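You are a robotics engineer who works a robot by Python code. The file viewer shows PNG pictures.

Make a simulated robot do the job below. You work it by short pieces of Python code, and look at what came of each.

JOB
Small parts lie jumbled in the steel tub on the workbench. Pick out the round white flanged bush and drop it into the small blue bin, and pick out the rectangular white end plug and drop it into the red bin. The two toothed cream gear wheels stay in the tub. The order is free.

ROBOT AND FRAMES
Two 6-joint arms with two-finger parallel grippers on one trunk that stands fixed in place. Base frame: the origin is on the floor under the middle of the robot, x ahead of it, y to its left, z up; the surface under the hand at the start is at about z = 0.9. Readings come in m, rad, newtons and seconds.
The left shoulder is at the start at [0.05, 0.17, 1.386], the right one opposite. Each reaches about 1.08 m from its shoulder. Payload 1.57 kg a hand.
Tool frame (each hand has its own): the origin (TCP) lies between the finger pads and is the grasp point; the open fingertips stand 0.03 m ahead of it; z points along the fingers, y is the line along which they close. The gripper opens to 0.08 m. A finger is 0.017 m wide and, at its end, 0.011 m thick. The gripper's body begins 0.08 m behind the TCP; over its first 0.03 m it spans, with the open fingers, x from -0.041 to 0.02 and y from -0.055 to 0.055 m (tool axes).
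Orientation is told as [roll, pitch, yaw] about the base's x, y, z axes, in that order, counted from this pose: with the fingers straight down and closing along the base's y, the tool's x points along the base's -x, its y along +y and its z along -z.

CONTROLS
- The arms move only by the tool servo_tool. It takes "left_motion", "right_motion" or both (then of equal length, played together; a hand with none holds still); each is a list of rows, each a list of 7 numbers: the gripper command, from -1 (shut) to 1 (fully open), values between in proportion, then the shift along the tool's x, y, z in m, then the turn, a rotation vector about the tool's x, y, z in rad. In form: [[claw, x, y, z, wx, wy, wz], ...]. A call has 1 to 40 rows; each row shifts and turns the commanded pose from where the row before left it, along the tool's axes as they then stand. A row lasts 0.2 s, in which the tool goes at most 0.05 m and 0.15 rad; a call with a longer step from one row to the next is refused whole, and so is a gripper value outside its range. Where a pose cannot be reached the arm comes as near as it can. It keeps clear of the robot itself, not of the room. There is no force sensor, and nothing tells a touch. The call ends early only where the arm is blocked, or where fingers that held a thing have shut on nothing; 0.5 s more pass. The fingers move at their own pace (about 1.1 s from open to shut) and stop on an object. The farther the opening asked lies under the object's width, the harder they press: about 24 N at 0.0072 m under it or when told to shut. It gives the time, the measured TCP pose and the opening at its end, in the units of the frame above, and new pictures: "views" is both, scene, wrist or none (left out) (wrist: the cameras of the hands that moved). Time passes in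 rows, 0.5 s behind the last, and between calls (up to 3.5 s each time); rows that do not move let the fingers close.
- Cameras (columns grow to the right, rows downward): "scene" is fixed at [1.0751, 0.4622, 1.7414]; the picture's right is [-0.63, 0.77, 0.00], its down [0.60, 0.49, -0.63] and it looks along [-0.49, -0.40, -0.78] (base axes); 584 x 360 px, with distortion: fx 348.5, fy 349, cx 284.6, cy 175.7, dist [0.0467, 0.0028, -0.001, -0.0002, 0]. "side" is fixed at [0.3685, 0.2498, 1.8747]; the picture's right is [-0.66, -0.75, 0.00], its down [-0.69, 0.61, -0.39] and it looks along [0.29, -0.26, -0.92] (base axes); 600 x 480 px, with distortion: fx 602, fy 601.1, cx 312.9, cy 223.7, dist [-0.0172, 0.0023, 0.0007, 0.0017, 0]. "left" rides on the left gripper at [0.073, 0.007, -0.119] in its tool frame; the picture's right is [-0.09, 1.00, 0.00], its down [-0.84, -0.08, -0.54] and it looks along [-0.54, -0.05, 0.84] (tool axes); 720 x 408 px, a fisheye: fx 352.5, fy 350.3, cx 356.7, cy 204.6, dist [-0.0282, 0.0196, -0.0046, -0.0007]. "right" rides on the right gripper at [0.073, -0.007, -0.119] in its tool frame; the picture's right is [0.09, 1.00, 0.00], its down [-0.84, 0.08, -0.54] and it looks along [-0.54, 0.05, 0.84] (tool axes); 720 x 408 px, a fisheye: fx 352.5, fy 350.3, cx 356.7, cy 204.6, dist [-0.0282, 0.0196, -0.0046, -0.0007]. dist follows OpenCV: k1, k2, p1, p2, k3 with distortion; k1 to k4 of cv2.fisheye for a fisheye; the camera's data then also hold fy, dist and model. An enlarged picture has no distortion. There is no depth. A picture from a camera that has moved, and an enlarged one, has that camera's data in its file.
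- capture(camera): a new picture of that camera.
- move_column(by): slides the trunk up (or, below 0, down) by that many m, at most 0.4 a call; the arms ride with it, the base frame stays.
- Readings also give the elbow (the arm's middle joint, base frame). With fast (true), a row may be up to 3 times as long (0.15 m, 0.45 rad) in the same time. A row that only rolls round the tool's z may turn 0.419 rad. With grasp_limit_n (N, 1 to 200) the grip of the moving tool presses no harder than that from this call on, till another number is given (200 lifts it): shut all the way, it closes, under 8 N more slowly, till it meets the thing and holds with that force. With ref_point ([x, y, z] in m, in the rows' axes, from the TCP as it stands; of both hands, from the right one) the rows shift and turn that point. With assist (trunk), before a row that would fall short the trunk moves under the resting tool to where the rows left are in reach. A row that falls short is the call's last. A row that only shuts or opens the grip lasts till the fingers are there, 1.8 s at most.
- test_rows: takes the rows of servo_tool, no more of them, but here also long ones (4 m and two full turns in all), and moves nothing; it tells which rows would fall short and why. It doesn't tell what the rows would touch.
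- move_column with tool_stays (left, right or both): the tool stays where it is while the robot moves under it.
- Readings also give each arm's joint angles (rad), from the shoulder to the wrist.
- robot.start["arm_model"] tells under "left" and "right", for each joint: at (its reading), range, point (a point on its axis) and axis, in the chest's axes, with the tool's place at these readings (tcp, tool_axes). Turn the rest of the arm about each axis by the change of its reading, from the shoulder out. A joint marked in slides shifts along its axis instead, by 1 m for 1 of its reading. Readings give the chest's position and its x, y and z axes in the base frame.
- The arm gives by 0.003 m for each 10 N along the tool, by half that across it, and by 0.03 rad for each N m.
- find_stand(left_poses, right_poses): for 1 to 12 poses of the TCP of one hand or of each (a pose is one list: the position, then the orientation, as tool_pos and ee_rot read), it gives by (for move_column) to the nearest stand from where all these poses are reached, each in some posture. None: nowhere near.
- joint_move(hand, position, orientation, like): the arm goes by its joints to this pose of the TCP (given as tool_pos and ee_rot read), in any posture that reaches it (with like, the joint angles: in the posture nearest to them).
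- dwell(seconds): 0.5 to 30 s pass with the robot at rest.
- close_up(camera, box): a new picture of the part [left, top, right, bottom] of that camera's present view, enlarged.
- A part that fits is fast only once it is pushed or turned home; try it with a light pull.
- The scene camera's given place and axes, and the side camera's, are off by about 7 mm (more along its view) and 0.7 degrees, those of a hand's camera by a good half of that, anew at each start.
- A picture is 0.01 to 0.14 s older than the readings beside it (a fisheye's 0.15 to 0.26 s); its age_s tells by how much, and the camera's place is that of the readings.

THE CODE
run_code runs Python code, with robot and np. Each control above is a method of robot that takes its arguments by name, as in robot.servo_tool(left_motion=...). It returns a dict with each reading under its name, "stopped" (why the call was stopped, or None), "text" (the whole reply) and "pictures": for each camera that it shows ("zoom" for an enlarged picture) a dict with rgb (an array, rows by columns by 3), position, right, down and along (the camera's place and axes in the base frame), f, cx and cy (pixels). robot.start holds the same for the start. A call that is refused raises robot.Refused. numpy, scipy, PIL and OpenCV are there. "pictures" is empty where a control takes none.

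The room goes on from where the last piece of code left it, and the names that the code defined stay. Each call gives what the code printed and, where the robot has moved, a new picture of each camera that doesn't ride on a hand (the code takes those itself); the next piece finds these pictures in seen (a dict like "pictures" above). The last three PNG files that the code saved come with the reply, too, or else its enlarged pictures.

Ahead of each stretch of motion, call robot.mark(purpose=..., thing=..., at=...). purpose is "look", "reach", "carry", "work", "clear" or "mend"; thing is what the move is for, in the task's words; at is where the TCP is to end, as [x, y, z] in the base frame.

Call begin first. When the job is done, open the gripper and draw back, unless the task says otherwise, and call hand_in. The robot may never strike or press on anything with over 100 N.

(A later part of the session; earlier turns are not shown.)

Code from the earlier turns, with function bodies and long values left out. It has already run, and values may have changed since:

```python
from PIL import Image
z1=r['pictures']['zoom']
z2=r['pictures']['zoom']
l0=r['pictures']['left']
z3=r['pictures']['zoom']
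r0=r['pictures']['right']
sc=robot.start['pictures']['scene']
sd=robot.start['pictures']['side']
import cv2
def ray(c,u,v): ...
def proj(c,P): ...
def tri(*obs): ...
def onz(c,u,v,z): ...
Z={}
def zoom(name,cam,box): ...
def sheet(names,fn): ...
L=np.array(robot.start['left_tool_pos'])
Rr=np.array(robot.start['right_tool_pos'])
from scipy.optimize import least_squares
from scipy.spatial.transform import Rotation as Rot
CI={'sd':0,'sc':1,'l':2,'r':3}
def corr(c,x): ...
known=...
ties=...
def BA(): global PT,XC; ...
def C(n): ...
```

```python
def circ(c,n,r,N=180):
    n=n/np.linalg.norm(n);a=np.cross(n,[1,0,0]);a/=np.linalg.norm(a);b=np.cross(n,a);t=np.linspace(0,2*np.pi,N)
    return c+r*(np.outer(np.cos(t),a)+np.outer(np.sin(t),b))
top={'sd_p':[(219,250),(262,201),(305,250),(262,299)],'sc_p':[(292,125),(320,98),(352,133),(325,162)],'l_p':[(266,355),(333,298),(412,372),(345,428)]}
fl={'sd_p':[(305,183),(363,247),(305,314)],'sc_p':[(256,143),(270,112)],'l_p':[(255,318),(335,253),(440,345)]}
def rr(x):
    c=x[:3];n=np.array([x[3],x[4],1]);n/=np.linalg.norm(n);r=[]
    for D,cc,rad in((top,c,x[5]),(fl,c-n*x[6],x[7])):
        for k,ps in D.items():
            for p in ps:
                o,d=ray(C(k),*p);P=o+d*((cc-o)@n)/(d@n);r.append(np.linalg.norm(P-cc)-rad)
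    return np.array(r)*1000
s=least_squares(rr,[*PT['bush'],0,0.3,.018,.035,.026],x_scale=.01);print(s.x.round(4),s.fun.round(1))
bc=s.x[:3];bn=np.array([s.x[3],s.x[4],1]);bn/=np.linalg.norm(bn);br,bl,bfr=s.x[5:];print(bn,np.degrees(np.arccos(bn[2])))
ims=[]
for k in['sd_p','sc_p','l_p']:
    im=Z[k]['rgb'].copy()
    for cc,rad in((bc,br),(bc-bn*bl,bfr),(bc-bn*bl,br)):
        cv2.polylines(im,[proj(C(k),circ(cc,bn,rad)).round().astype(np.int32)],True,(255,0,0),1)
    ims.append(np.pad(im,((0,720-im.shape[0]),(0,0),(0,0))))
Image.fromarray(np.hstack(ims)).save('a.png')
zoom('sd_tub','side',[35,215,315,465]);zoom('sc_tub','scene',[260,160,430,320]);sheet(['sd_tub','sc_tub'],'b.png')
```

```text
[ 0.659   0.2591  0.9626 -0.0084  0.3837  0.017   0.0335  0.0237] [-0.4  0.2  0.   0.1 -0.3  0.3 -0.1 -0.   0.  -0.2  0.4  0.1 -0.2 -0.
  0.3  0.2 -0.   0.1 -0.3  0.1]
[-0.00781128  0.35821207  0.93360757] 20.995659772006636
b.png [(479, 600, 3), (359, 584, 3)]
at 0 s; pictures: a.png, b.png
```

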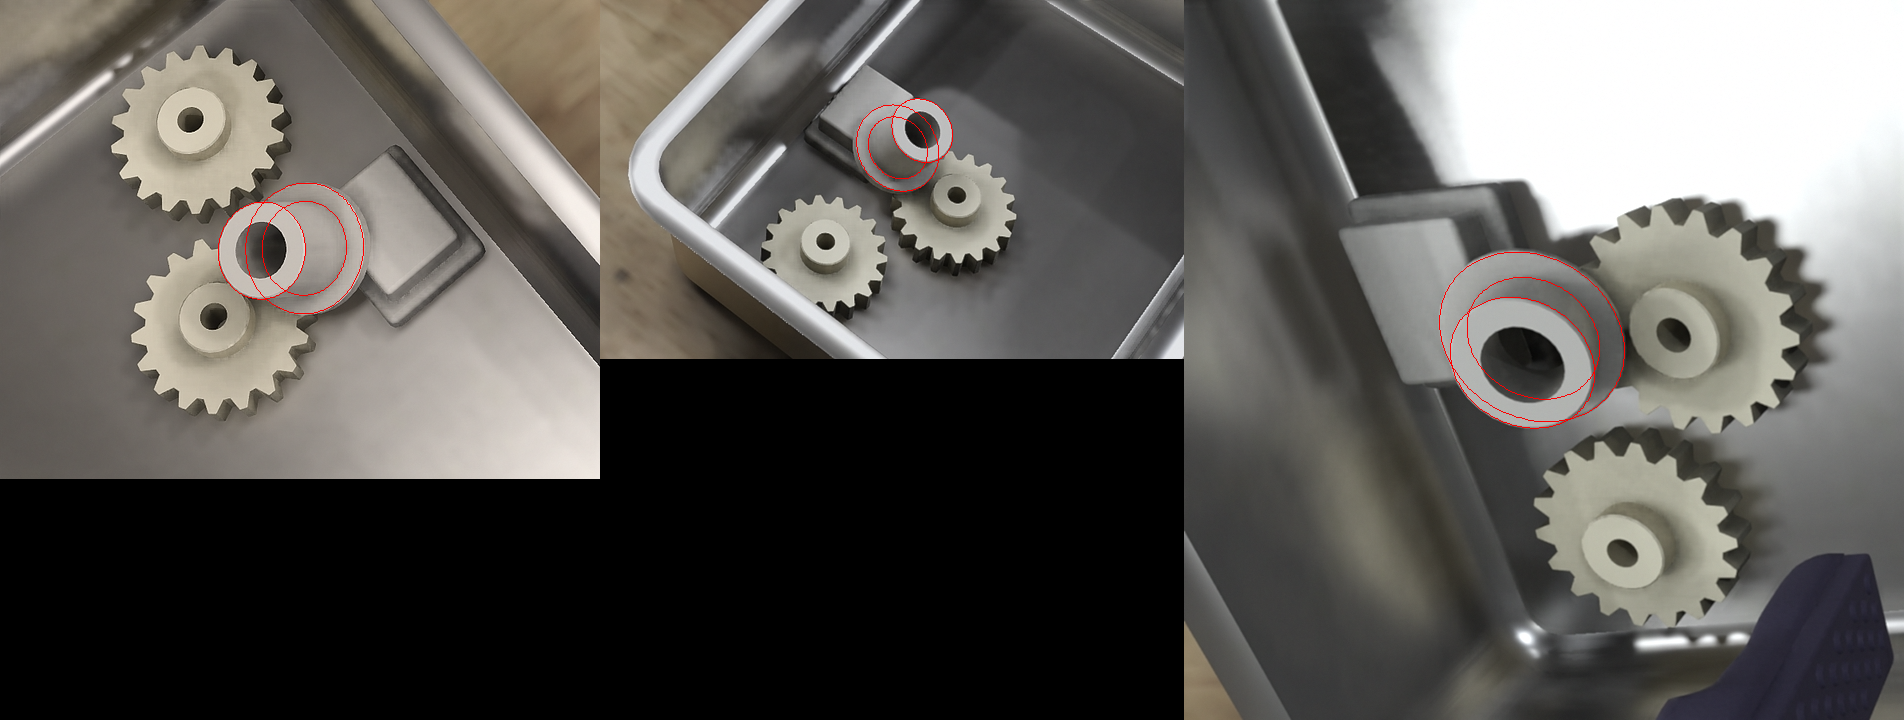

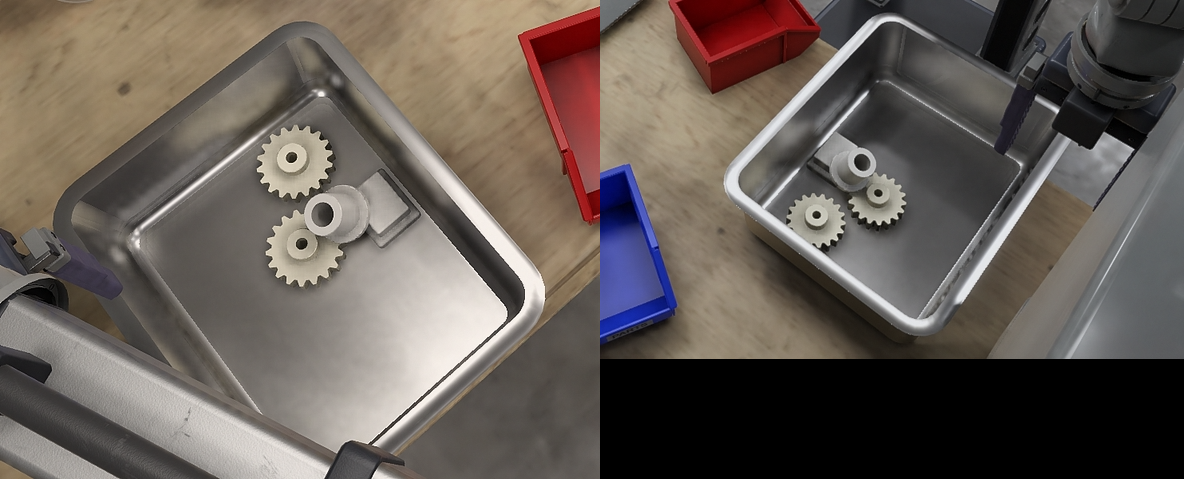

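```python
print('tub corner',tri((C('sd_tub'),308,30),(C('sc_tub'),131,181)),tri((C('sd_tub'),535,300),(C('sc_tub'),286,18),(C('l_red'),292,355)),tri((C('sd_tub'),62,220),(C('sc_tub'),322,328)))
print('floor corner',tri((C('sd_tub'),508,318),(C('sc_tub'),285,81),(C('l_red'),472,453)),tri((C('sd_tub'),323,97),(C('l_0'),186,173)))
print('cap',tri((C('sd_0'),523/2.5,8/2.5),(C('sc_0'),334/3,568/3)))
print('jug shoulder',onz(C('sd_0'),600/2.5,360/2.5,.9),onz(C('sd_0'),700/2.5,290/2.5,.9),onz(C('r_0'),400,180,.9))
print('spray',onz(C('sd_0'),760/2.5,72/2.5,.9),onz(C('r_0'),268,243,.9), 'stamp',onz(C('r_0'),115,130,.9))
print('scale',[onz(C('sd_0'),u/2.5,v/2.5,.915) for u,v in((868,405),(1020,283),(1227,470),(1072,600))])
def ortho(n,z,x0=.42,x1=1.05,y0=-.15,y1=.5,s=1200):
    X,Y=np.meshgrid(np.arange(x1,x0,-1/s),np.arange(y1,y0,-1/s),indexing='ij')
    P=np.stack([X,Y,np.full_like(X,z)],-1).reshape(-1,3);uv=proj(C(n),P).reshape(*X.shape,2).astype(np.float32)
    im=cv2.remap(Z[n]['rgb'],uv[...,0],uv[...,1],cv2.INTER_CUBIC)
    for x in np.arange(np.ceil(x0*20)/20,x1,.05):
        r=int(round((x1-x)*s));cv2.line(im,(0,r),(im.shape[1],r),(0,255,0),1);cv2.putText(im,'%.2f'%x,(0,r-2),0,.4,(255,255,0))
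    for y in np.arange(np.ceil(y0*20)/20,y1,.05):
        c=int(round((y1-y)*s));cv2.line(im,(c,0),(c,im.shape[0]),(0,255,0),1);cv2.putText(im,'%.2f'%y,(c+2,12),0,.4,(255,255,0))
    return im
kw=dict(x0=.47,x1=.82,y0=.12,y1=.46,s=1800)
Image.fromarray(np.hstack([ortho(n,1.0,**kw) for n in('sd_tub','sc_tub','l_0')])).save('a.png')
Image.fromarray(np.hstack([ortho(n,0.903,**kw) for n in('sd_tub','sc_tub','l_0')])).save('b.png')
```

```text
tub corner (array([0.7813, 0.1746, 0.9961]), [0.0001, 0.0001]) (array([0.4856, 0.1765, 0.9892]), [0.0044, 0.0043, 0.0072]) (array([0.782 , 0.4115, 0.992 ]), [0.0027, 0.0027])
floor corner (array([0.5062, 0.1966, 0.896 ]), [0.0008, 0.0009, 0.0011]) (array([0.7636, 0.1949, 0.9016]), [0.0005, 0.0005])
cap (array([ 0.9675, -0.0686,  1.1784]), [0.0049, 0.0049])
jug shoulder [ 0.8913 -0.0251  0.9   ] [ 0.8887 -0.1208  0.9   ] [ 0.8951 -0.134   0.9   ]
spray [ 1.0169 -0.2935  0.9   ] [ 1.0146 -0.3057  0.9   ] stamp [ 0.8454 -0.526   0.9   ]
scale [array([ 0.7247, -0.1427,  0.915 ]), array([ 0.7256, -0.2992,  0.915 ]), array([ 0.5168, -0.2981,  0.915 ]), array([ 0.5203, -0.1441,  0.915 ])]
at 0 s; pictures: a.png, b.png
```

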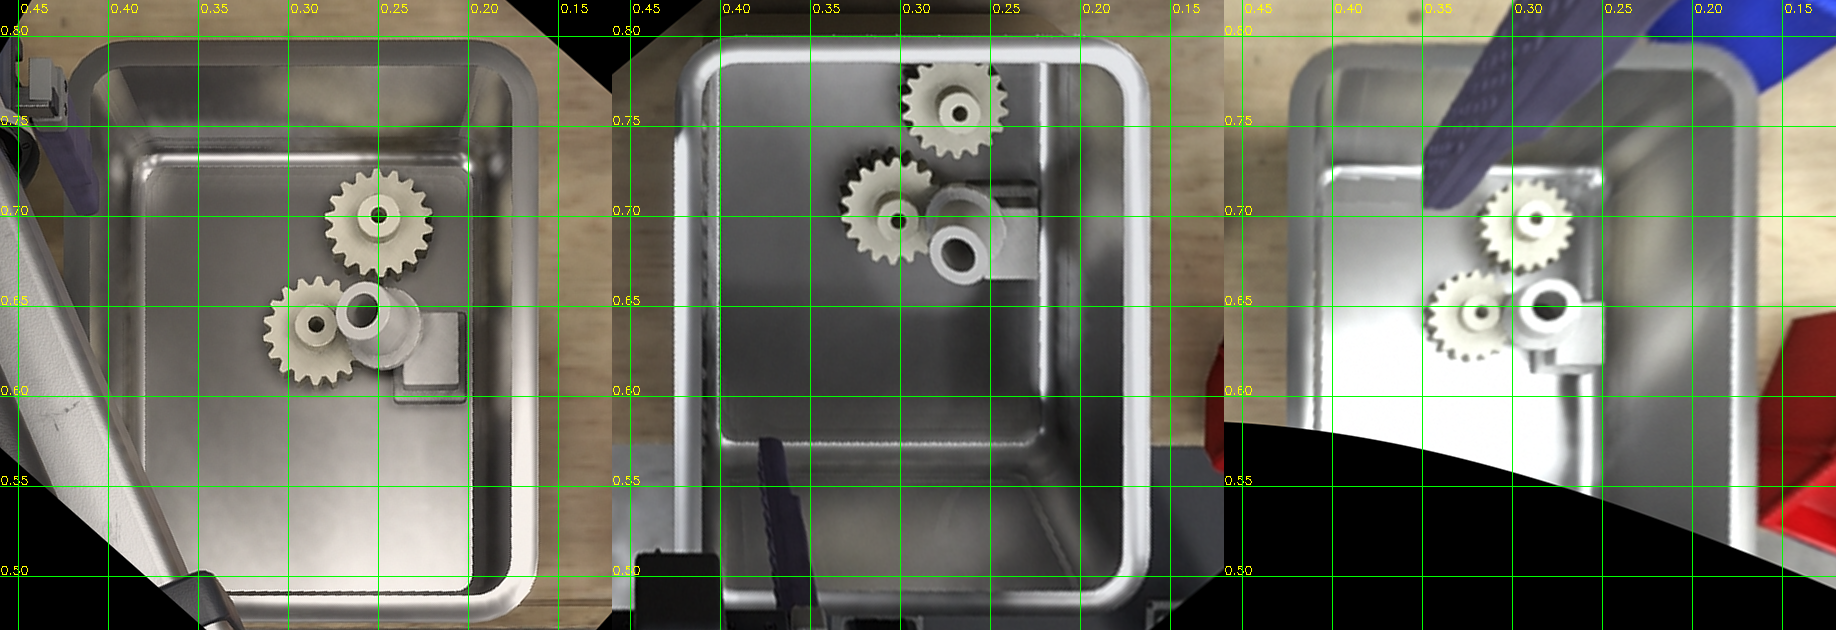

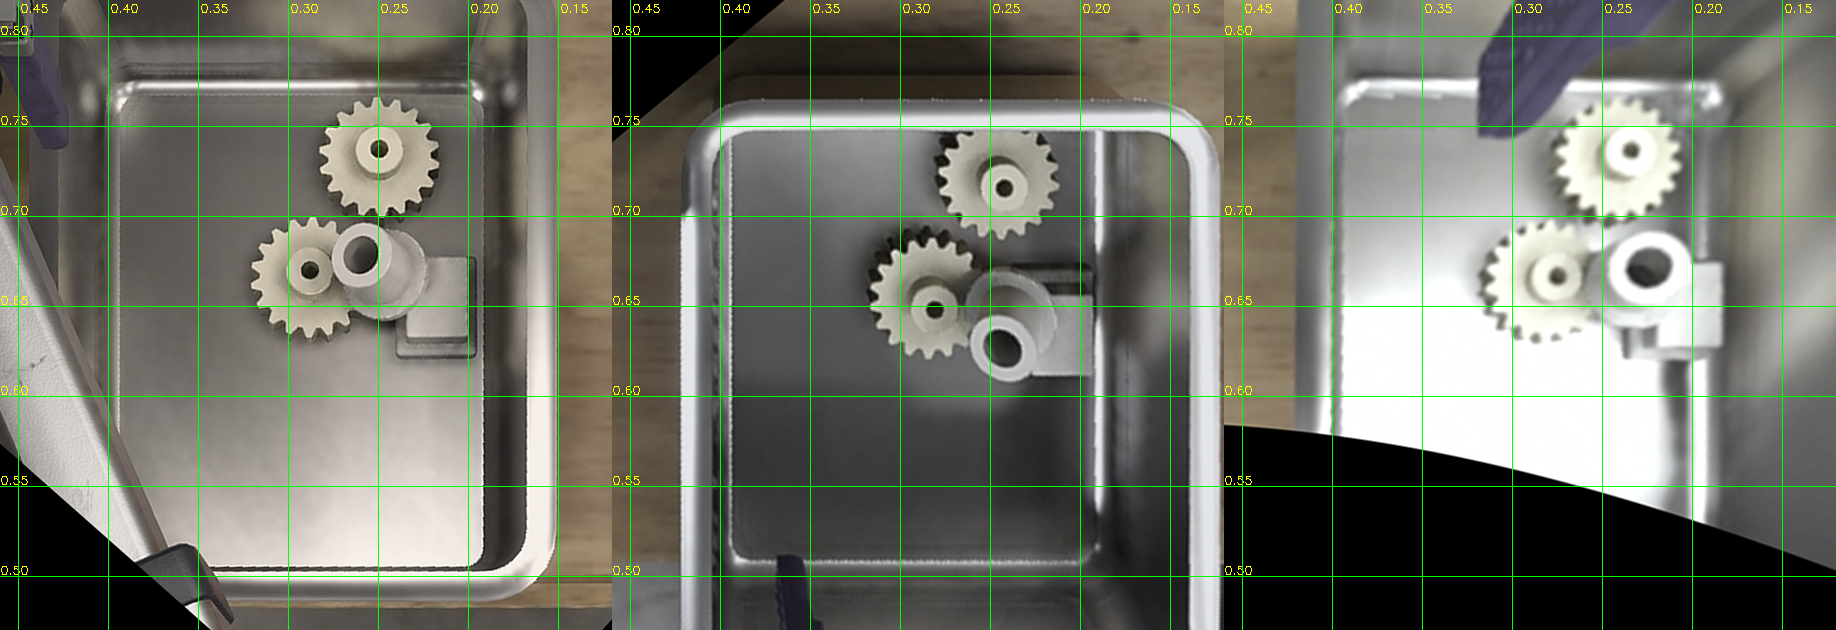

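```python
R0=np.diag([-1.,1,-1])
def Rof(rpy): return Rot.from_euler('xyz',rpy).as_matrix()@R0
st=robot.start
def show(r):
    global st;st=r
    print({k:r[k] for k in('stopped','time_s','left_tool_pos','left_ee_rot','left_gripper_width','right_tool_pos') if k in r})
def rows_to(xy,yaw,g0,g1,vmax=.04,wmax=.14):
    p0=np.array(st['left_tool_pos']);Ra=Rof(st['left_ee_rot']);Rb=Rof([0,0,yaw]);p1=np.array([xy[0],xy[1],p0[2]])
    w=Rot.from_matrix(Ra.T@Rb).as_rotvec()
    for n in range(2,41):
        t=(np.arange(n)+.5)/n;v=np.minimum(1,np.minimum(t,1-t)/.25);v=np.sin(v*np.pi/2);v/=v.sum()
        if v.max()*np.linalg.norm(p1-p0)<=vmax and v.max()*np.linalg.norm(w)<=wmax:break
    rows=[];R=Ra;s=0
    for d in v:
        s+=d;rows.append([float(np.clip(g0+(g1-g0)*s,-1,1)),*(R.T@(p1-p0)*d).tolist(),*(w*d).tolist()]);R=R@Rot.from_rotvec(w*d).as_matrix()
    return rows
rows=rows_to([0.659,0.254],-np.pi/2,1,0.55)
t=robot.test_rows(left_motion=rows);print(len(rows),t['text'])
print(robot.find_stand(left_poses=[[0.659,0.254,0.967,0,0,-np.pi/2],[0.904,0.099,0.967,0,0,-0.5],[0.585,0.012,0.967,0,0,-1.95]])['text'])
```

```text
14 every row is in reach
by: None
at 0 s; pictures: scene, side
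```

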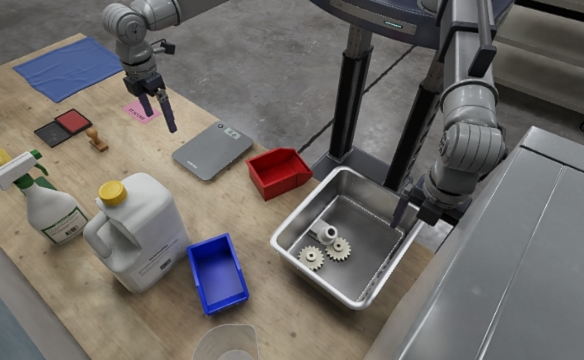

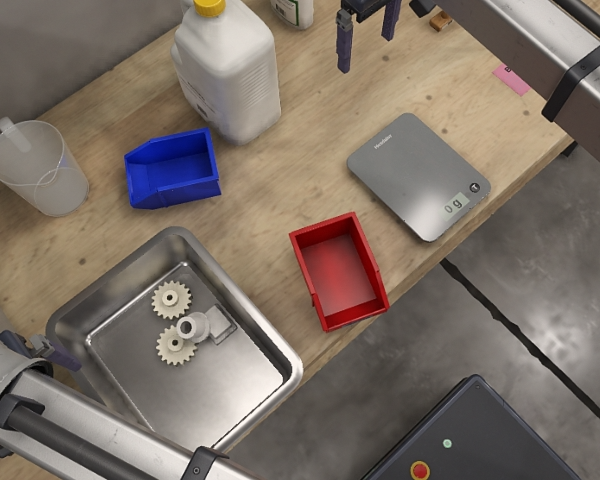

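```python
a,b=PT['r1'],PT['r2'];u=(a-b)[:2];print(np.linalg.norm(u));u/=np.linalg.norm(u);v=np.array([-u[1],u[0]]);print(u,v)
print([onz(C('sd_red'),*p,.904) for p in((249,399),(422,337),(333,114),(165,170))])
print([onz(C('sc_blue'),*p,.904) for p in((249,288),(376,240),(325,88))])
for p in [[0.659,0.254,0.967,0,0,-np.pi/2],[0.904,0.099,0.967,0,0,-0.5],[0.585,0.012,0.967,0,0,-1.95]]:
    print(p,robot.find_stand(left_poses=[p])['text'],'|',robot.test_rows(left_motion=rows_to(p[:2],p[5],1,1))['text'])
```

```text
0.09873658052558115
[0.36748835 0.93002813] [-0.93002813  0.36748835]
[array([0.5402, 0.0768, 0.904 ]), array([ 0.5072, -0.007 ,  0.904 ]), array([ 0.622 , -0.0543,  0.904 ]), array([0.6559, 0.0298, 0.904 ])]
[array([0.9696, 0.1322, 0.904 ]), array([0.8944, 0.1739, 0.904 ]), array([0.8374, 0.0684, 0.904 ])]
[0.659, 0.254, 0.967, 0, 0, -1.5707963267948966] by: -0.2 | every row is in reach
[0.904, 0.099, 0.967, 0, 0, -0.5] by: None | every row is in reach
[0.585, 0.012, 0.967, 0, 0, -1.95] by: -0.2 | every row is in reach
at 0 s; pictures: scene, side
```

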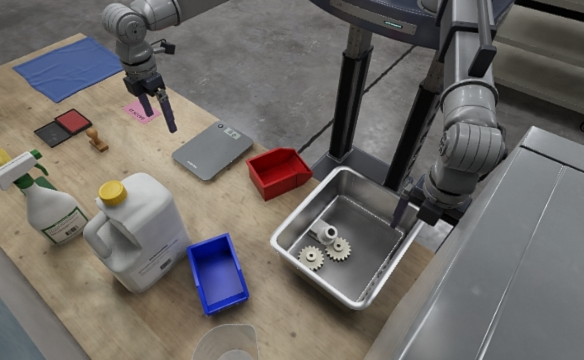

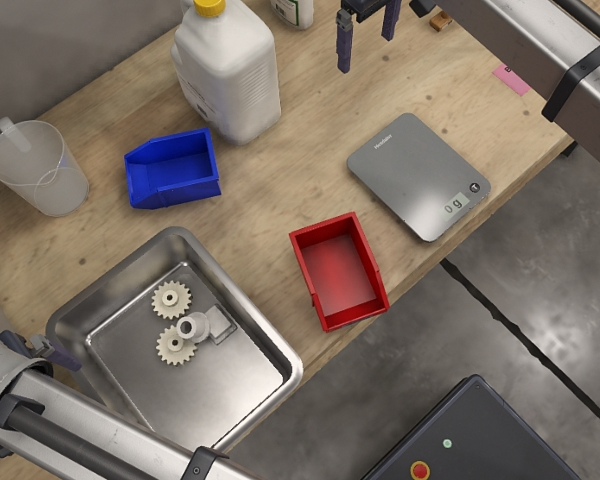

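```python
robot.mark(purpose="reach",thing="round white flanged bush",at=[0.659,0.254,0.968])
r=robot.servo_tool(left_motion=rows_to([0.659,0.254],-np.pi/2,1,0.55),views="wrist");show(r)
Z['l_1']=r['pictures']['left']
uv=proj(C('l_1'),bc-bn*.02)[0];print(uv)
zoom('l_1z','left',[int(uv[0]-85),max(0,int(uv[1]-85)),int(uv[0]+85),int(uv[1]+85)])
im=Z['l_1z']['rgb'].copy()
for cc,rad in((bc,br),(bc-bn*bl,bfr)):
    cv2.polylines(im,[proj(C('l_1z'),circ(cc,bn,rad)).round().astype(np.int32)],True,(255,0,0),1)
for k in('gA','gB','pc1','pc2','pc3'):
    cv2.circle(im,tuple(int(a) for a in proj(C('l_1z'),PT[k])[0].round()),3,(255,0,0),-1)
Image.fromarray(im).save('a.png');Image.fromarray(Z['l_1']['rgb']).save('b.png')
```

```text
{'stopped': None, 'time_s': 3.3, 'left_tool_pos': [0.6577, 0.2525, 1.1653], 'left_ee_rot': [-0.004, 0.003, -1.567], 'left_gripper_width': 0.063, 'right_tool_pos': [0.7637, -0.2024, 1.1658]}
[357.63966239  74.28638916]
at 3 s; pictures: scene, side, a.png, b.png
```

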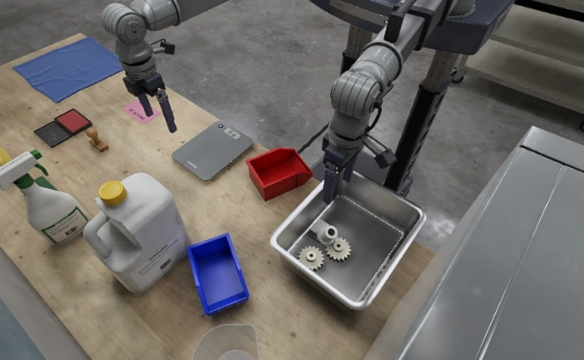

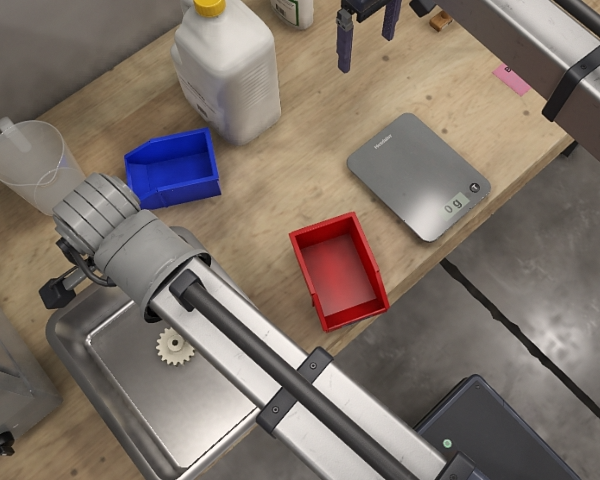

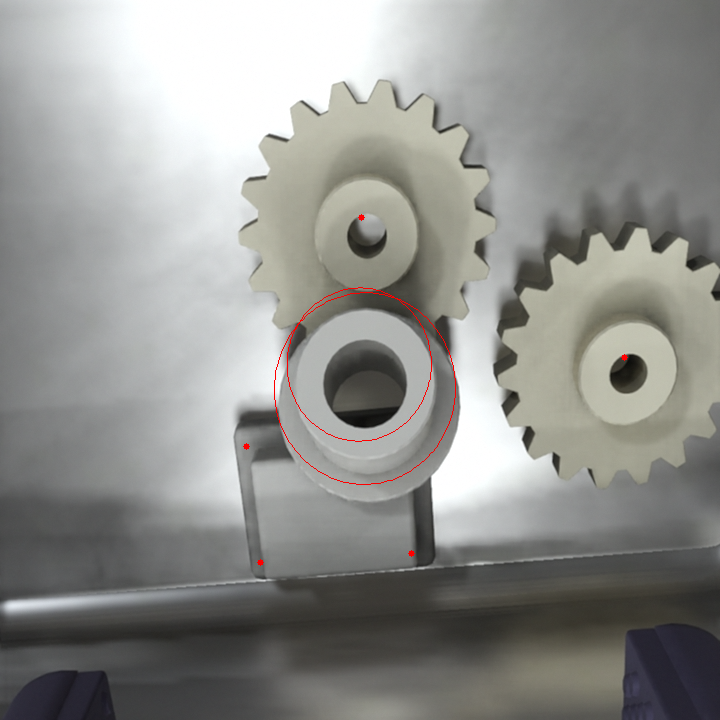

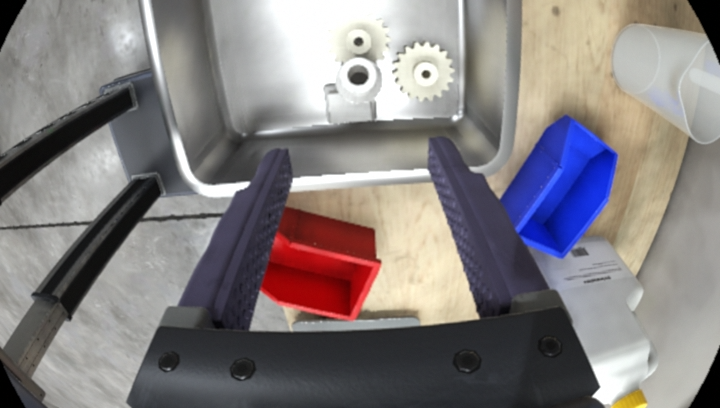

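```python
for k,p in dict(gB=(367,233),gA=(628,374),bush=(365,383),pc1=(251,462),pc3=(267,578),pc2=(417,568)).items(): ties[k].append(('l_1z',*p))
BA()
print(st['text'])
print({k:v for k,v in Z['l_1z'].items() if k!='rgb'},{k:v for k,v in Z['l_1'].items() if k!='rgb'})
```

```text
[[-0.0031  0.0014  0.0004 -0.0001 -0.0009 -0.0042]
 [-0.0031  0.0014  0.018   0.0025 -0.0082  0.0025]
 [ 0.0022  0.0029  0.0064  0.0065 -0.0052 -0.0147]
 [ 0.0015 -0.     -0.0019 -0.0008  0.0021  0.0003]]
{'gA': [0.7264, 0.2471, 0.9296], 'gB': [0.6611, 0.2847, 0.9289], 'bush': [0.6586, 0.2563, 0.9619], 'pc2': [0.6686, 0.1991, 0.9285], 'pc3': [0.6257, 0.1993, 0.9281], 'pc1': [0.6256, 0.2318, 0.9285], 'r1': [0.6598, 0.0345, 0.9728], 'r2': [0.6236, -0.0567, 0.9762], 'rb': [0.6631, 0.0357, 0.9], 'b1': [0.8352, 0.0664, 0.9706], 'b2': [0.9126, 0.0241, 0.9717], 'bb': [0.8305, 0.064, 0.9003], 'bf': [0.967, 0.1302, 0.9052]}
[-0.8  0.3  0.1 -0.  -0.1 -0.6 -0.8  0.4  2.6  0.4 -1.2  0.4  0.9  1.2
  2.1  1.6 -1.3 -3.7  0.6 -0.  -0.6 -0.2  0.5  0.1  0.6 -1.6  1.1  1.
 -0.3 -0.7  0.2  2.3 -0.4  0.8 -0.9  0.5  0.6  0.5  0.5  0.8  0.4 -0.1
 -1.9  1.5  1.6  0.1 -0.4 -0.5 -0.5 -0.1 -0.5 -0.7  0.1 -0.5  0.   0.4
  0.5  0.1  0.2  0.3  0.   0.4  0.3 -0.3 -0.7  0.1 -0.2  0.4 -0.5 -0.7
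  0.1 -0.4 -0.5 -0.4  0.2  0.3 -0.6 -0.5  0.3 -0.6 -0.7 -0.5  0.2  0.5
 -0.9 -0.7  0.3  0.1 -0.3  0.2  0.1 -0.4  0.2  0.   0.3  1.4 -1.3  0.2
  0.2 -0.1  0.3 -1.1  0.9  0.6 -0.1 -0.6  0.7  0.1 -0.1 -0.1 -0.3  0.
  0.1 -0.2  0.2 -0.2  0.2  0.3  0.1  0.   0.   0.   0.   0.   0.1  0.2
 -0.   0.2]
time_s: 3.3
left_tool_pos: [0.6577, 0.2525, 1.1653]
left_ee_rot: [-0.004, 0.003, -1.567]
left_gripper_width: 0.063
left_joint angles: [0.134, 0.0, 0.103, 0.11, -0.003, -1.573, -1.702]
left_elbow: [0.5599, 0.2398, 1.3852]
right_tool_pos: [0.7637, -0.2024, 1.1658]
right_ee_rot: [0.001, 0.001, 0.0]
right_gripper_width: 0.0802
right_joint angles: [0.047, 0.0, 0.141, 0.171, 0.0, -1.571, -0.047]
right_elbow: [0.6621, -0.1993, 1.3861]
left joints allow a turn about the tool's z of: [1.222, -4.712]
trunk travel left (down, up): [-0.891, 0.079]
chest position: [0.0007, 0.0007, 1.3852]
chest axes: [[1.0, 0.0, -0.0007], [0.0, 1.0, -0.0001], [0.0007, 0.0001, 1.0]]
{'position': array([0.6653, 0.3235, 1.2848]), 'right': array([ 0.9961, -0.0884, -0.0031]), 'down': array([-0.0728, -0.839 ,  0.5392]), 'along': array([-0.0502, -0.5369, -0.8422]), 'f': 1273.9, 'cx': 358.5, 'cy': 879.2, 'age_s': 0.172} {'position': array([0.6653, 0.3235, 1.2848]), 'right': array([ 0.9961, -0.0884, -0.0031]), 'down': array([-0.0728, -0.839 ,  0.5392]), 'along': array([-0.0502, -0.5369, -0.8422]), 'f': 352.5, 'cx': 356.7, 'cy': 204.6, 'fy': 350.3, 'dist': array([-0.0282,  0.0196, -0.0046, -0.0007]), 'model': 'fisheye', 'age_s': 0.172}
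at 3 s; pictures: none, as the robot has not moved
```

```python
r=robot.move_column(by=0.968-1.1655);show(r)
Z['l_2']=robot.capture(camera='left')['pictures']['left']
Image.fromarray(Z['l_2']['rgb']).resize((1440,816),Image.LANCZOS).save('a.png')
zoom('sc_2','scene',[285,195,365,275]);Image.fromarray(Z['sc_2']['rgb']).save('b.png')
```

```text
{'stopped': None, 'time_s': 6.1, 'left_tool_pos': [0.6571, 0.2524, 0.9675], 'left_ee_rot': [-0.004, 0.003, -1.565], 'left_gripper_width': 0.063, 'right_tool_pos': [0.7636, -0.2033, 0.9671]}
at 6 s; pictures: scene, side, a.png, b.png
```

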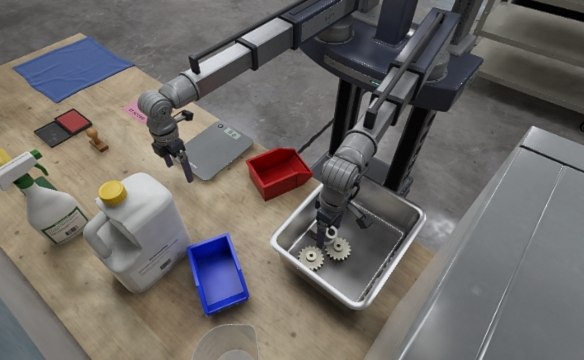

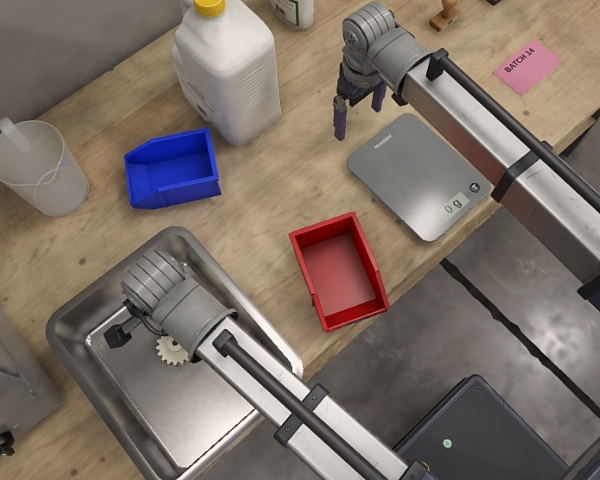

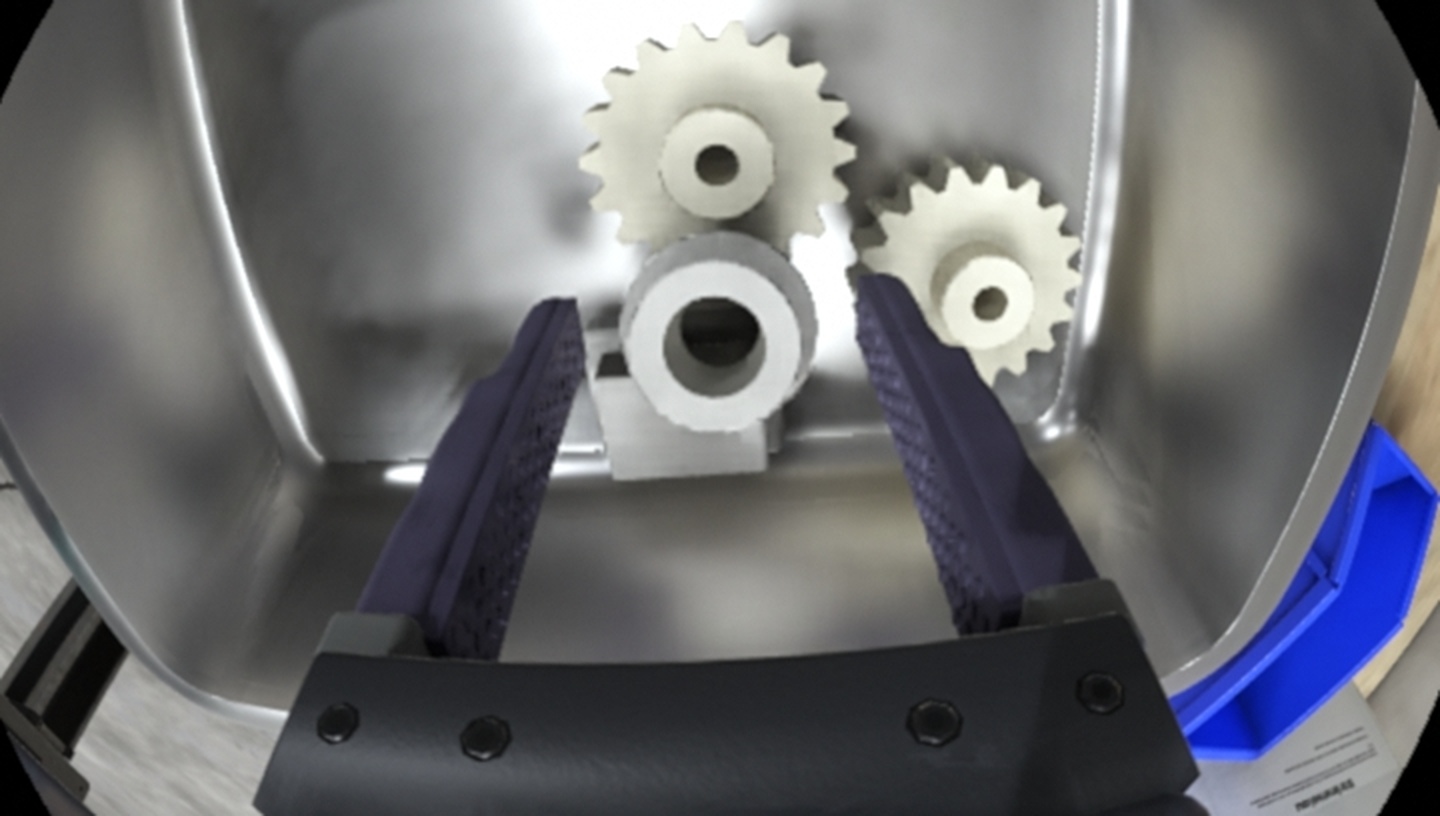

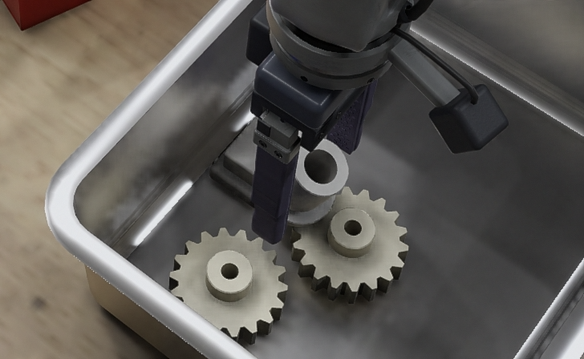

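```python
pb=onz(C('l_2'),357,172.5,.962);print(pb,pb-np.array(st['left_tool_pos']))
print('plug',[onz(C('l_2'),u/2,v/2,.928) for u,v in((595,378),(615,479),(766,470))])
if abs(pb[1]-st['left_tool_pos'][1]-.0045)<.004:
    r=robot.servo_tool(left_motion=[[-1,0,0,0,0,0,0]],grasp_limit_n=18,views="none");show(r)
    if .028<r['left_gripper_width']<.038:
        robot.mark(purpose="carry",thing="round white flanged bush",at=[0.903,0.101,0.967])
        r=robot.move_column(by=0.125);show(r)
Z['l_3']=robot.capture(camera='left')['pictures']['left']
Image.fromarray(Z['l_3']['rgb']).resize((1440,816),Image.LANCZOS).save('a.png')
zoom('sc_3','scene',[275,175,375,280]);Image.fromarray(Z['sc_3']['rgb']).save('b.png')
```

```text
[0.6603 0.2575 0.962 ] [ 0.0032  0.0051 -0.0055]
plug [array([0.6274, 0.233 , 0.928 ]), array([0.6276, 0.2002, 0.928 ]), array([0.6698, 0.2007, 0.928 ])]
{'stopped': None, 'time_s': 8.4, 'left_tool_pos': [0.6572, 0.2524, 0.9679], 'left_ee_rot': [0.0, -0.003, -1.567], 'left_gripper_width': 0.0319, 'right_tool_pos': [0.7635, -0.2029, 0.9676]}
{'stopped': None, 'time_s': 10.4, 'left_tool_pos': [0.6581, 0.2512, 1.093], 'left_ee_rot': [0.0, -0.003, -1.567], 'left_gripper_width': 0.0319, 'right_tool_pos': [0.7641, -0.2023, 1.0921]}
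at 10 s; pictures: scene, side, a.png, b.png
```

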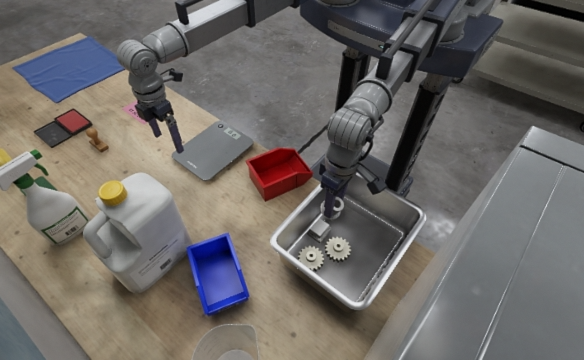

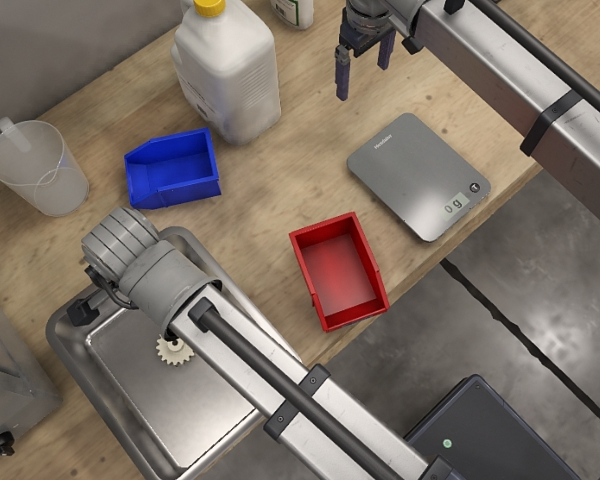

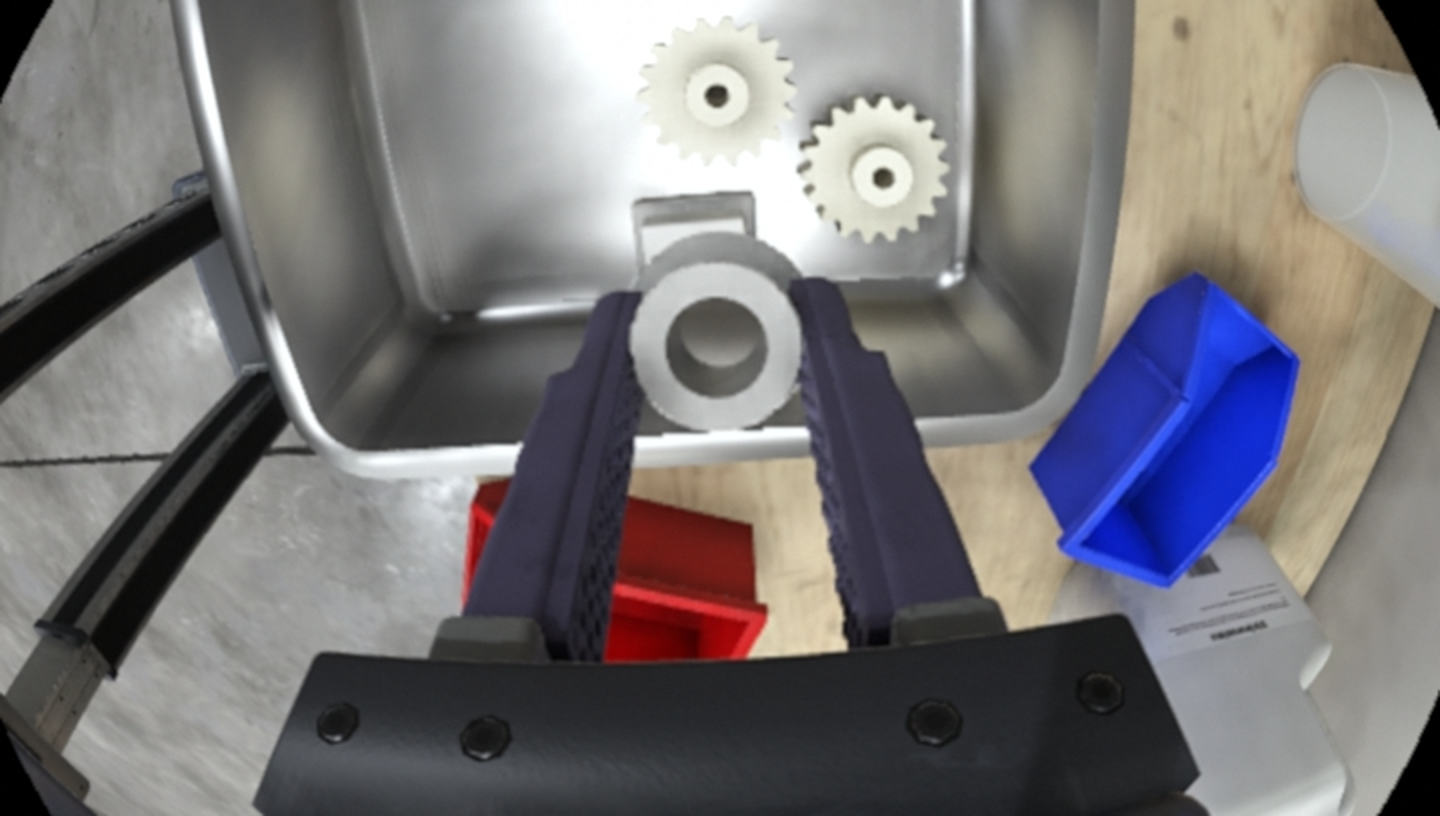

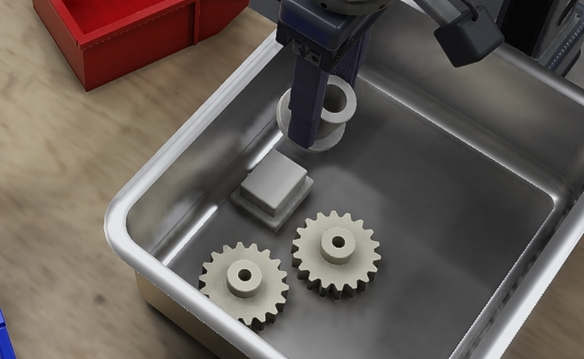

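```python
jb=[onz(C('sc_0'),u/3,v/3,.9) for u,v in((415,876),(500,815),(560,765))];print(jb)
if max(p[1] for p in jb)<0.01:
    r=robot.servo_tool(left_motion=rows_to([0.900,0.103],-0.51,-1,-1),views="wrist");show(r)
    Z['l_4']=r['pictures']['left']
    im=cv2.resize(Z['l_4']['rgb'],None,fx=2,fy=2,interpolation=cv2.INTER_CUBIC)
    T=np.array(r['left_tool_pos'])
    for P in [PT['b1'],PT['b2'],PT['bf'],[T[0],T[1],.904]]:
        cv2.circle(im,tuple(int(a) for a in (2*proj(C('l_4'),P)[0]).round()),4,(255,0,0),-1)
    Image.fromarray(im).save('a.png')
    zoom('sc_4','scene',[290,205,360,265]);Image.fromarray(Z['sc_4']['rgb']).save('b.png')
```

```text
[array([ 1.0509, -0.024 ,  0.9   ]), array([ 0.9766, -0.0128,  0.9   ]), array([ 0.916 , -0.0093,  0.9   ])]
{'stopped': None, 'time_s': 11.9, 'left_tool_pos': [0.7496, 0.1965, 1.0915], 'left_ee_rot': [0.001, -0.003, -1.17], 'left_gripper_width': 0.0319, 'right_tool_pos': [0.7638, -0.2025, 1.0919]}
at 12 s; pictures: scene, side, a.png, b.png
```

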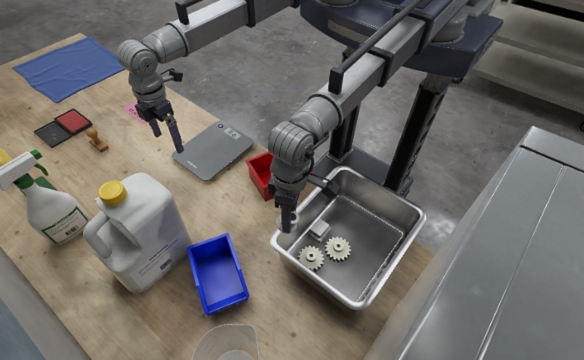

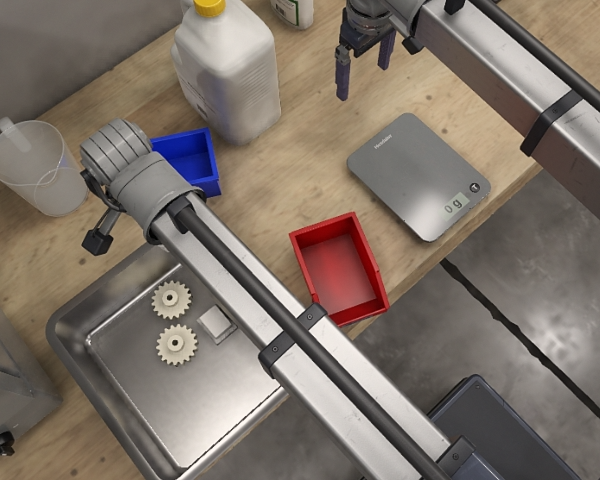

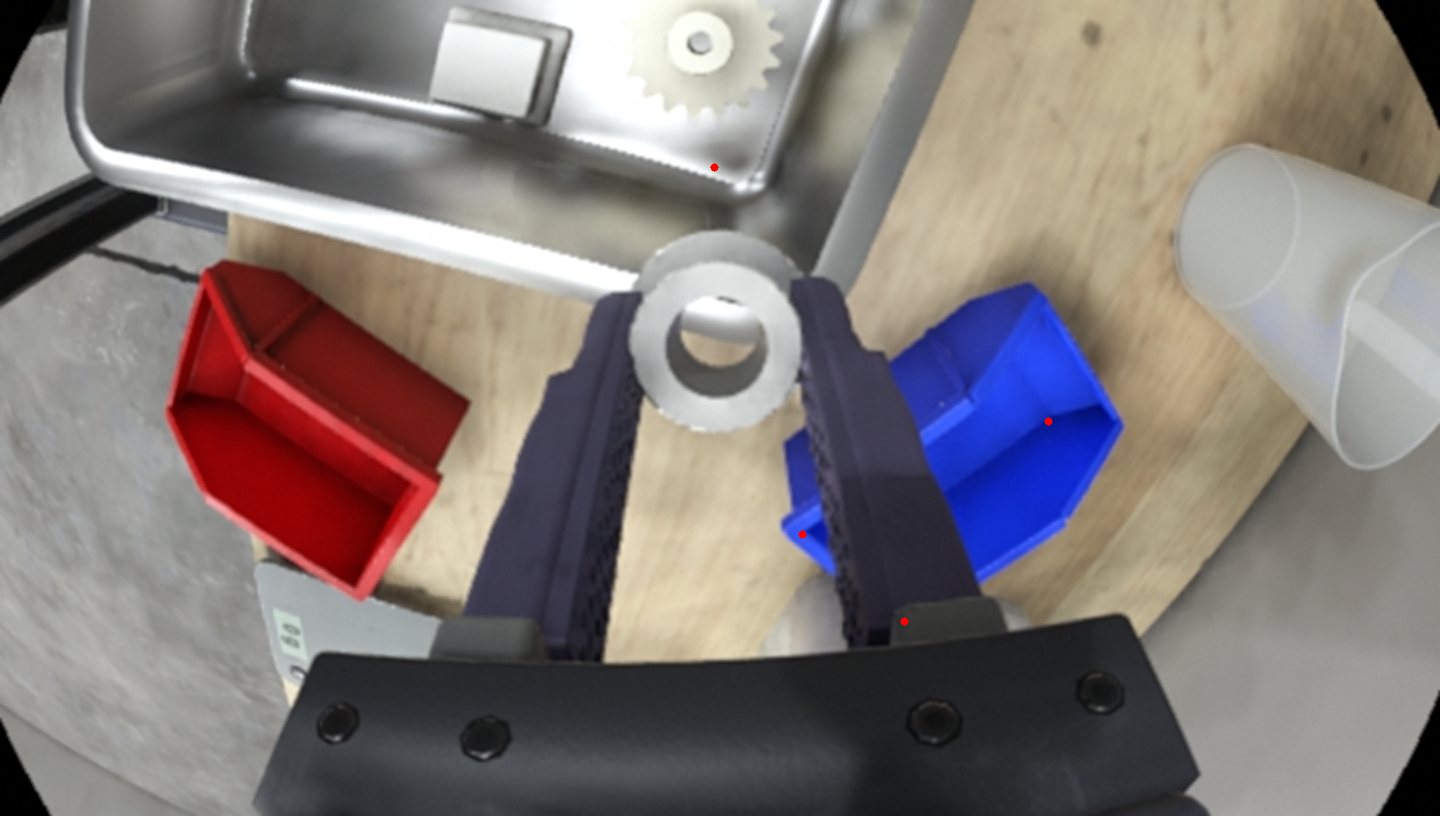

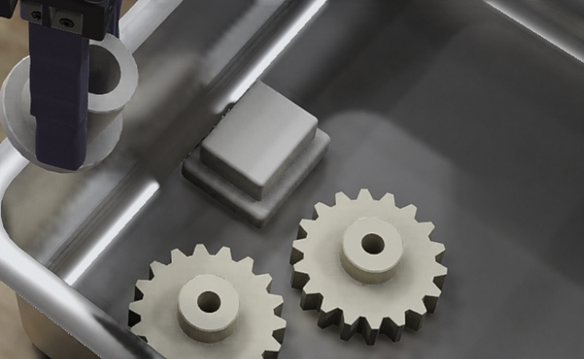

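```python
print(st['text'])
rows=rows_to([0.900,0.103],-0.51,-1,-1);print(np.round(rows,4))
print(robot.test_rows(left_motion=rows)['text'])
```

```text
time_s: 11.9
left_tool_pos: [0.7496, 0.1965, 1.0915]
left_ee_rot: [0.001, -0.003, -1.17]
left_gripper_width: 0.0319
left_joint angles: [0.038, 0.0, 0.147, 0.152, 0.0, -1.569, -1.21]
left_elbow: [0.6529, 0.1923, 1.3164]
left hand out of reach, approached as far as the arm can: row 5 (row 5: the arm can't take that pose from this posture; short by 0.035 m and 0.122 rad)
right_tool_pos: [0.7638, -0.2025, 1.0919]
right_ee_rot: [0.001, 0.001, 0.0]
right_gripper_width: 0.0802
right_joint angles: [0.047, 0.0, 0.141, 0.171, 0.0, -1.571, -0.047]
right_elbow: [0.6617, -0.1973, 1.3125]
left joints allow a turn about the tool's z of: [1.745, -4.189]
trunk travel left (down, up): [-0.818, 0.152]
chest position: [0.0014, 0.0014, 1.312]
chest axes: [[1.0, 0.0, -0.0007], [0.0, 1.0, 0.0], [0.0007, 0.0, 1.0]]
[[-1.00e+00 -1.45e-02  1.02e-02  1.00e-04 -0.00e+00  3.00e-04 -6.60e-02]
 [-1.00e+00 -3.02e-02  1.84e-02  1.00e-04 -0.00e+00  6.00e-04 -1.32e-01]
 [-1.00e+00 -3.24e-02  1.43e-02  1.00e-04 -0.00e+00  6.00e-04 -1.32e-01]
 [-1.00e+00 -3.40e-02  9.90e-03  1.00e-04 -0.00e+00  6.00e-04 -1.32e-01]
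 [-1.00e+00 -3.50e-02  5.40e-03  0.00e+00 -0.00e+00  6.00e-04 -1.32e-01]
 [-1.00e+00 -1.77e-02  4.00e-04  0.00e+00 -0.00e+00  3.00e-04 -6.60e-02]]
every row is in reach
at 12 s; pictures: scene, side
```

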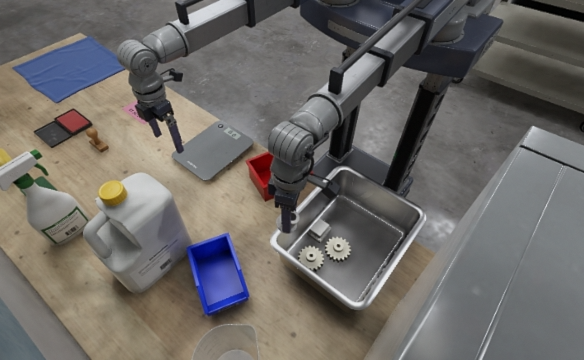

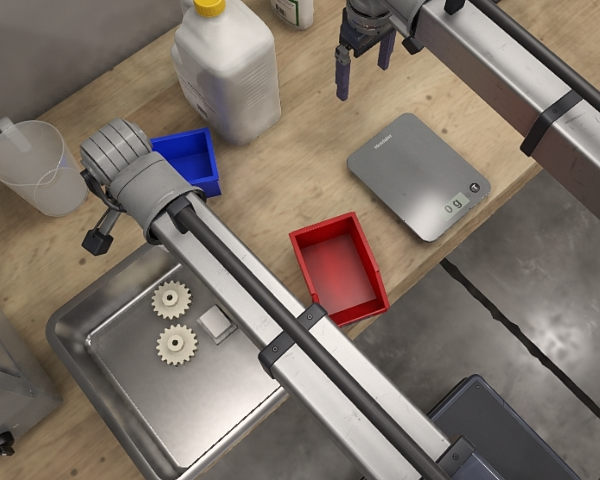

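```python
r=robot.servo_tool(left_motion=rows,views="wrist");show(r);print(r['text'])
Z['l_5']=r['pictures']['left']
im=cv2.resize(Z['l_5']['rgb'],None,fx=2,fy=2,interpolation=cv2.INTER_CUBIC)
T=np.array(r['left_tool_pos'])
for P in [PT['b1'],PT['b2'],PT['bf'],[T[0],T[1],.904]]:
    cv2.circle(im,tuple(int(a) for a in (2*proj(C('l_5'),P)[0]).round()),4,(255,0,0),-1)
Image.fromarray(im).save('a.png')
```

```text
{'stopped': None, 'time_s': 13.5, 'left_tool_pos': [0.8932, 0.1083, 1.0917], 'left_ee_rot': [0.003, 0.0, -0.546], 'left_gripper_width': 0.0319, 'right_tool_pos': [0.764, -0.2025, 1.0918]}
time_s: 13.5
left_tool_pos: [0.8932, 0.1083, 1.0917]
left_ee_rot: [0.003, 0.0, -0.546]
left_gripper_width: 0.0319
left_joint angles: [-0.075, 0.0, 0.22, 0.225, -0.002, -1.569, -0.471]
left_elbow: [0.7923, 0.1138, 1.3108]
left hand out of reach, approached as far as the arm can: row 6 (row 6: the arm is stretched; short by 0.009 m and 0.035 rad)
right_tool_pos: [0.764, -0.2025, 1.0918]
right_ee_rot: [0.001, 0.001, 0.0]
right_gripper_width: 0.0802
right_joint angles: [0.047, 0.0, 0.141, 0.171, 0.0, -1.571, -0.047]
right_elbow: [0.6617, -0.1973, 1.3125]
left joints allow a turn about the tool's z of: [2.443, -3.491]
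trunk travel left (down, up): [-0.818, 0.152]
chest position: [0.0016, 0.0012, 1.3121]
chest axes: [[1.0, 0.0, -0.0009], [0.0, 1.0, 0.0001], [0.0009, -0.0001, 1.0]]
at 13 s; pictures: scene, side, a.png
```

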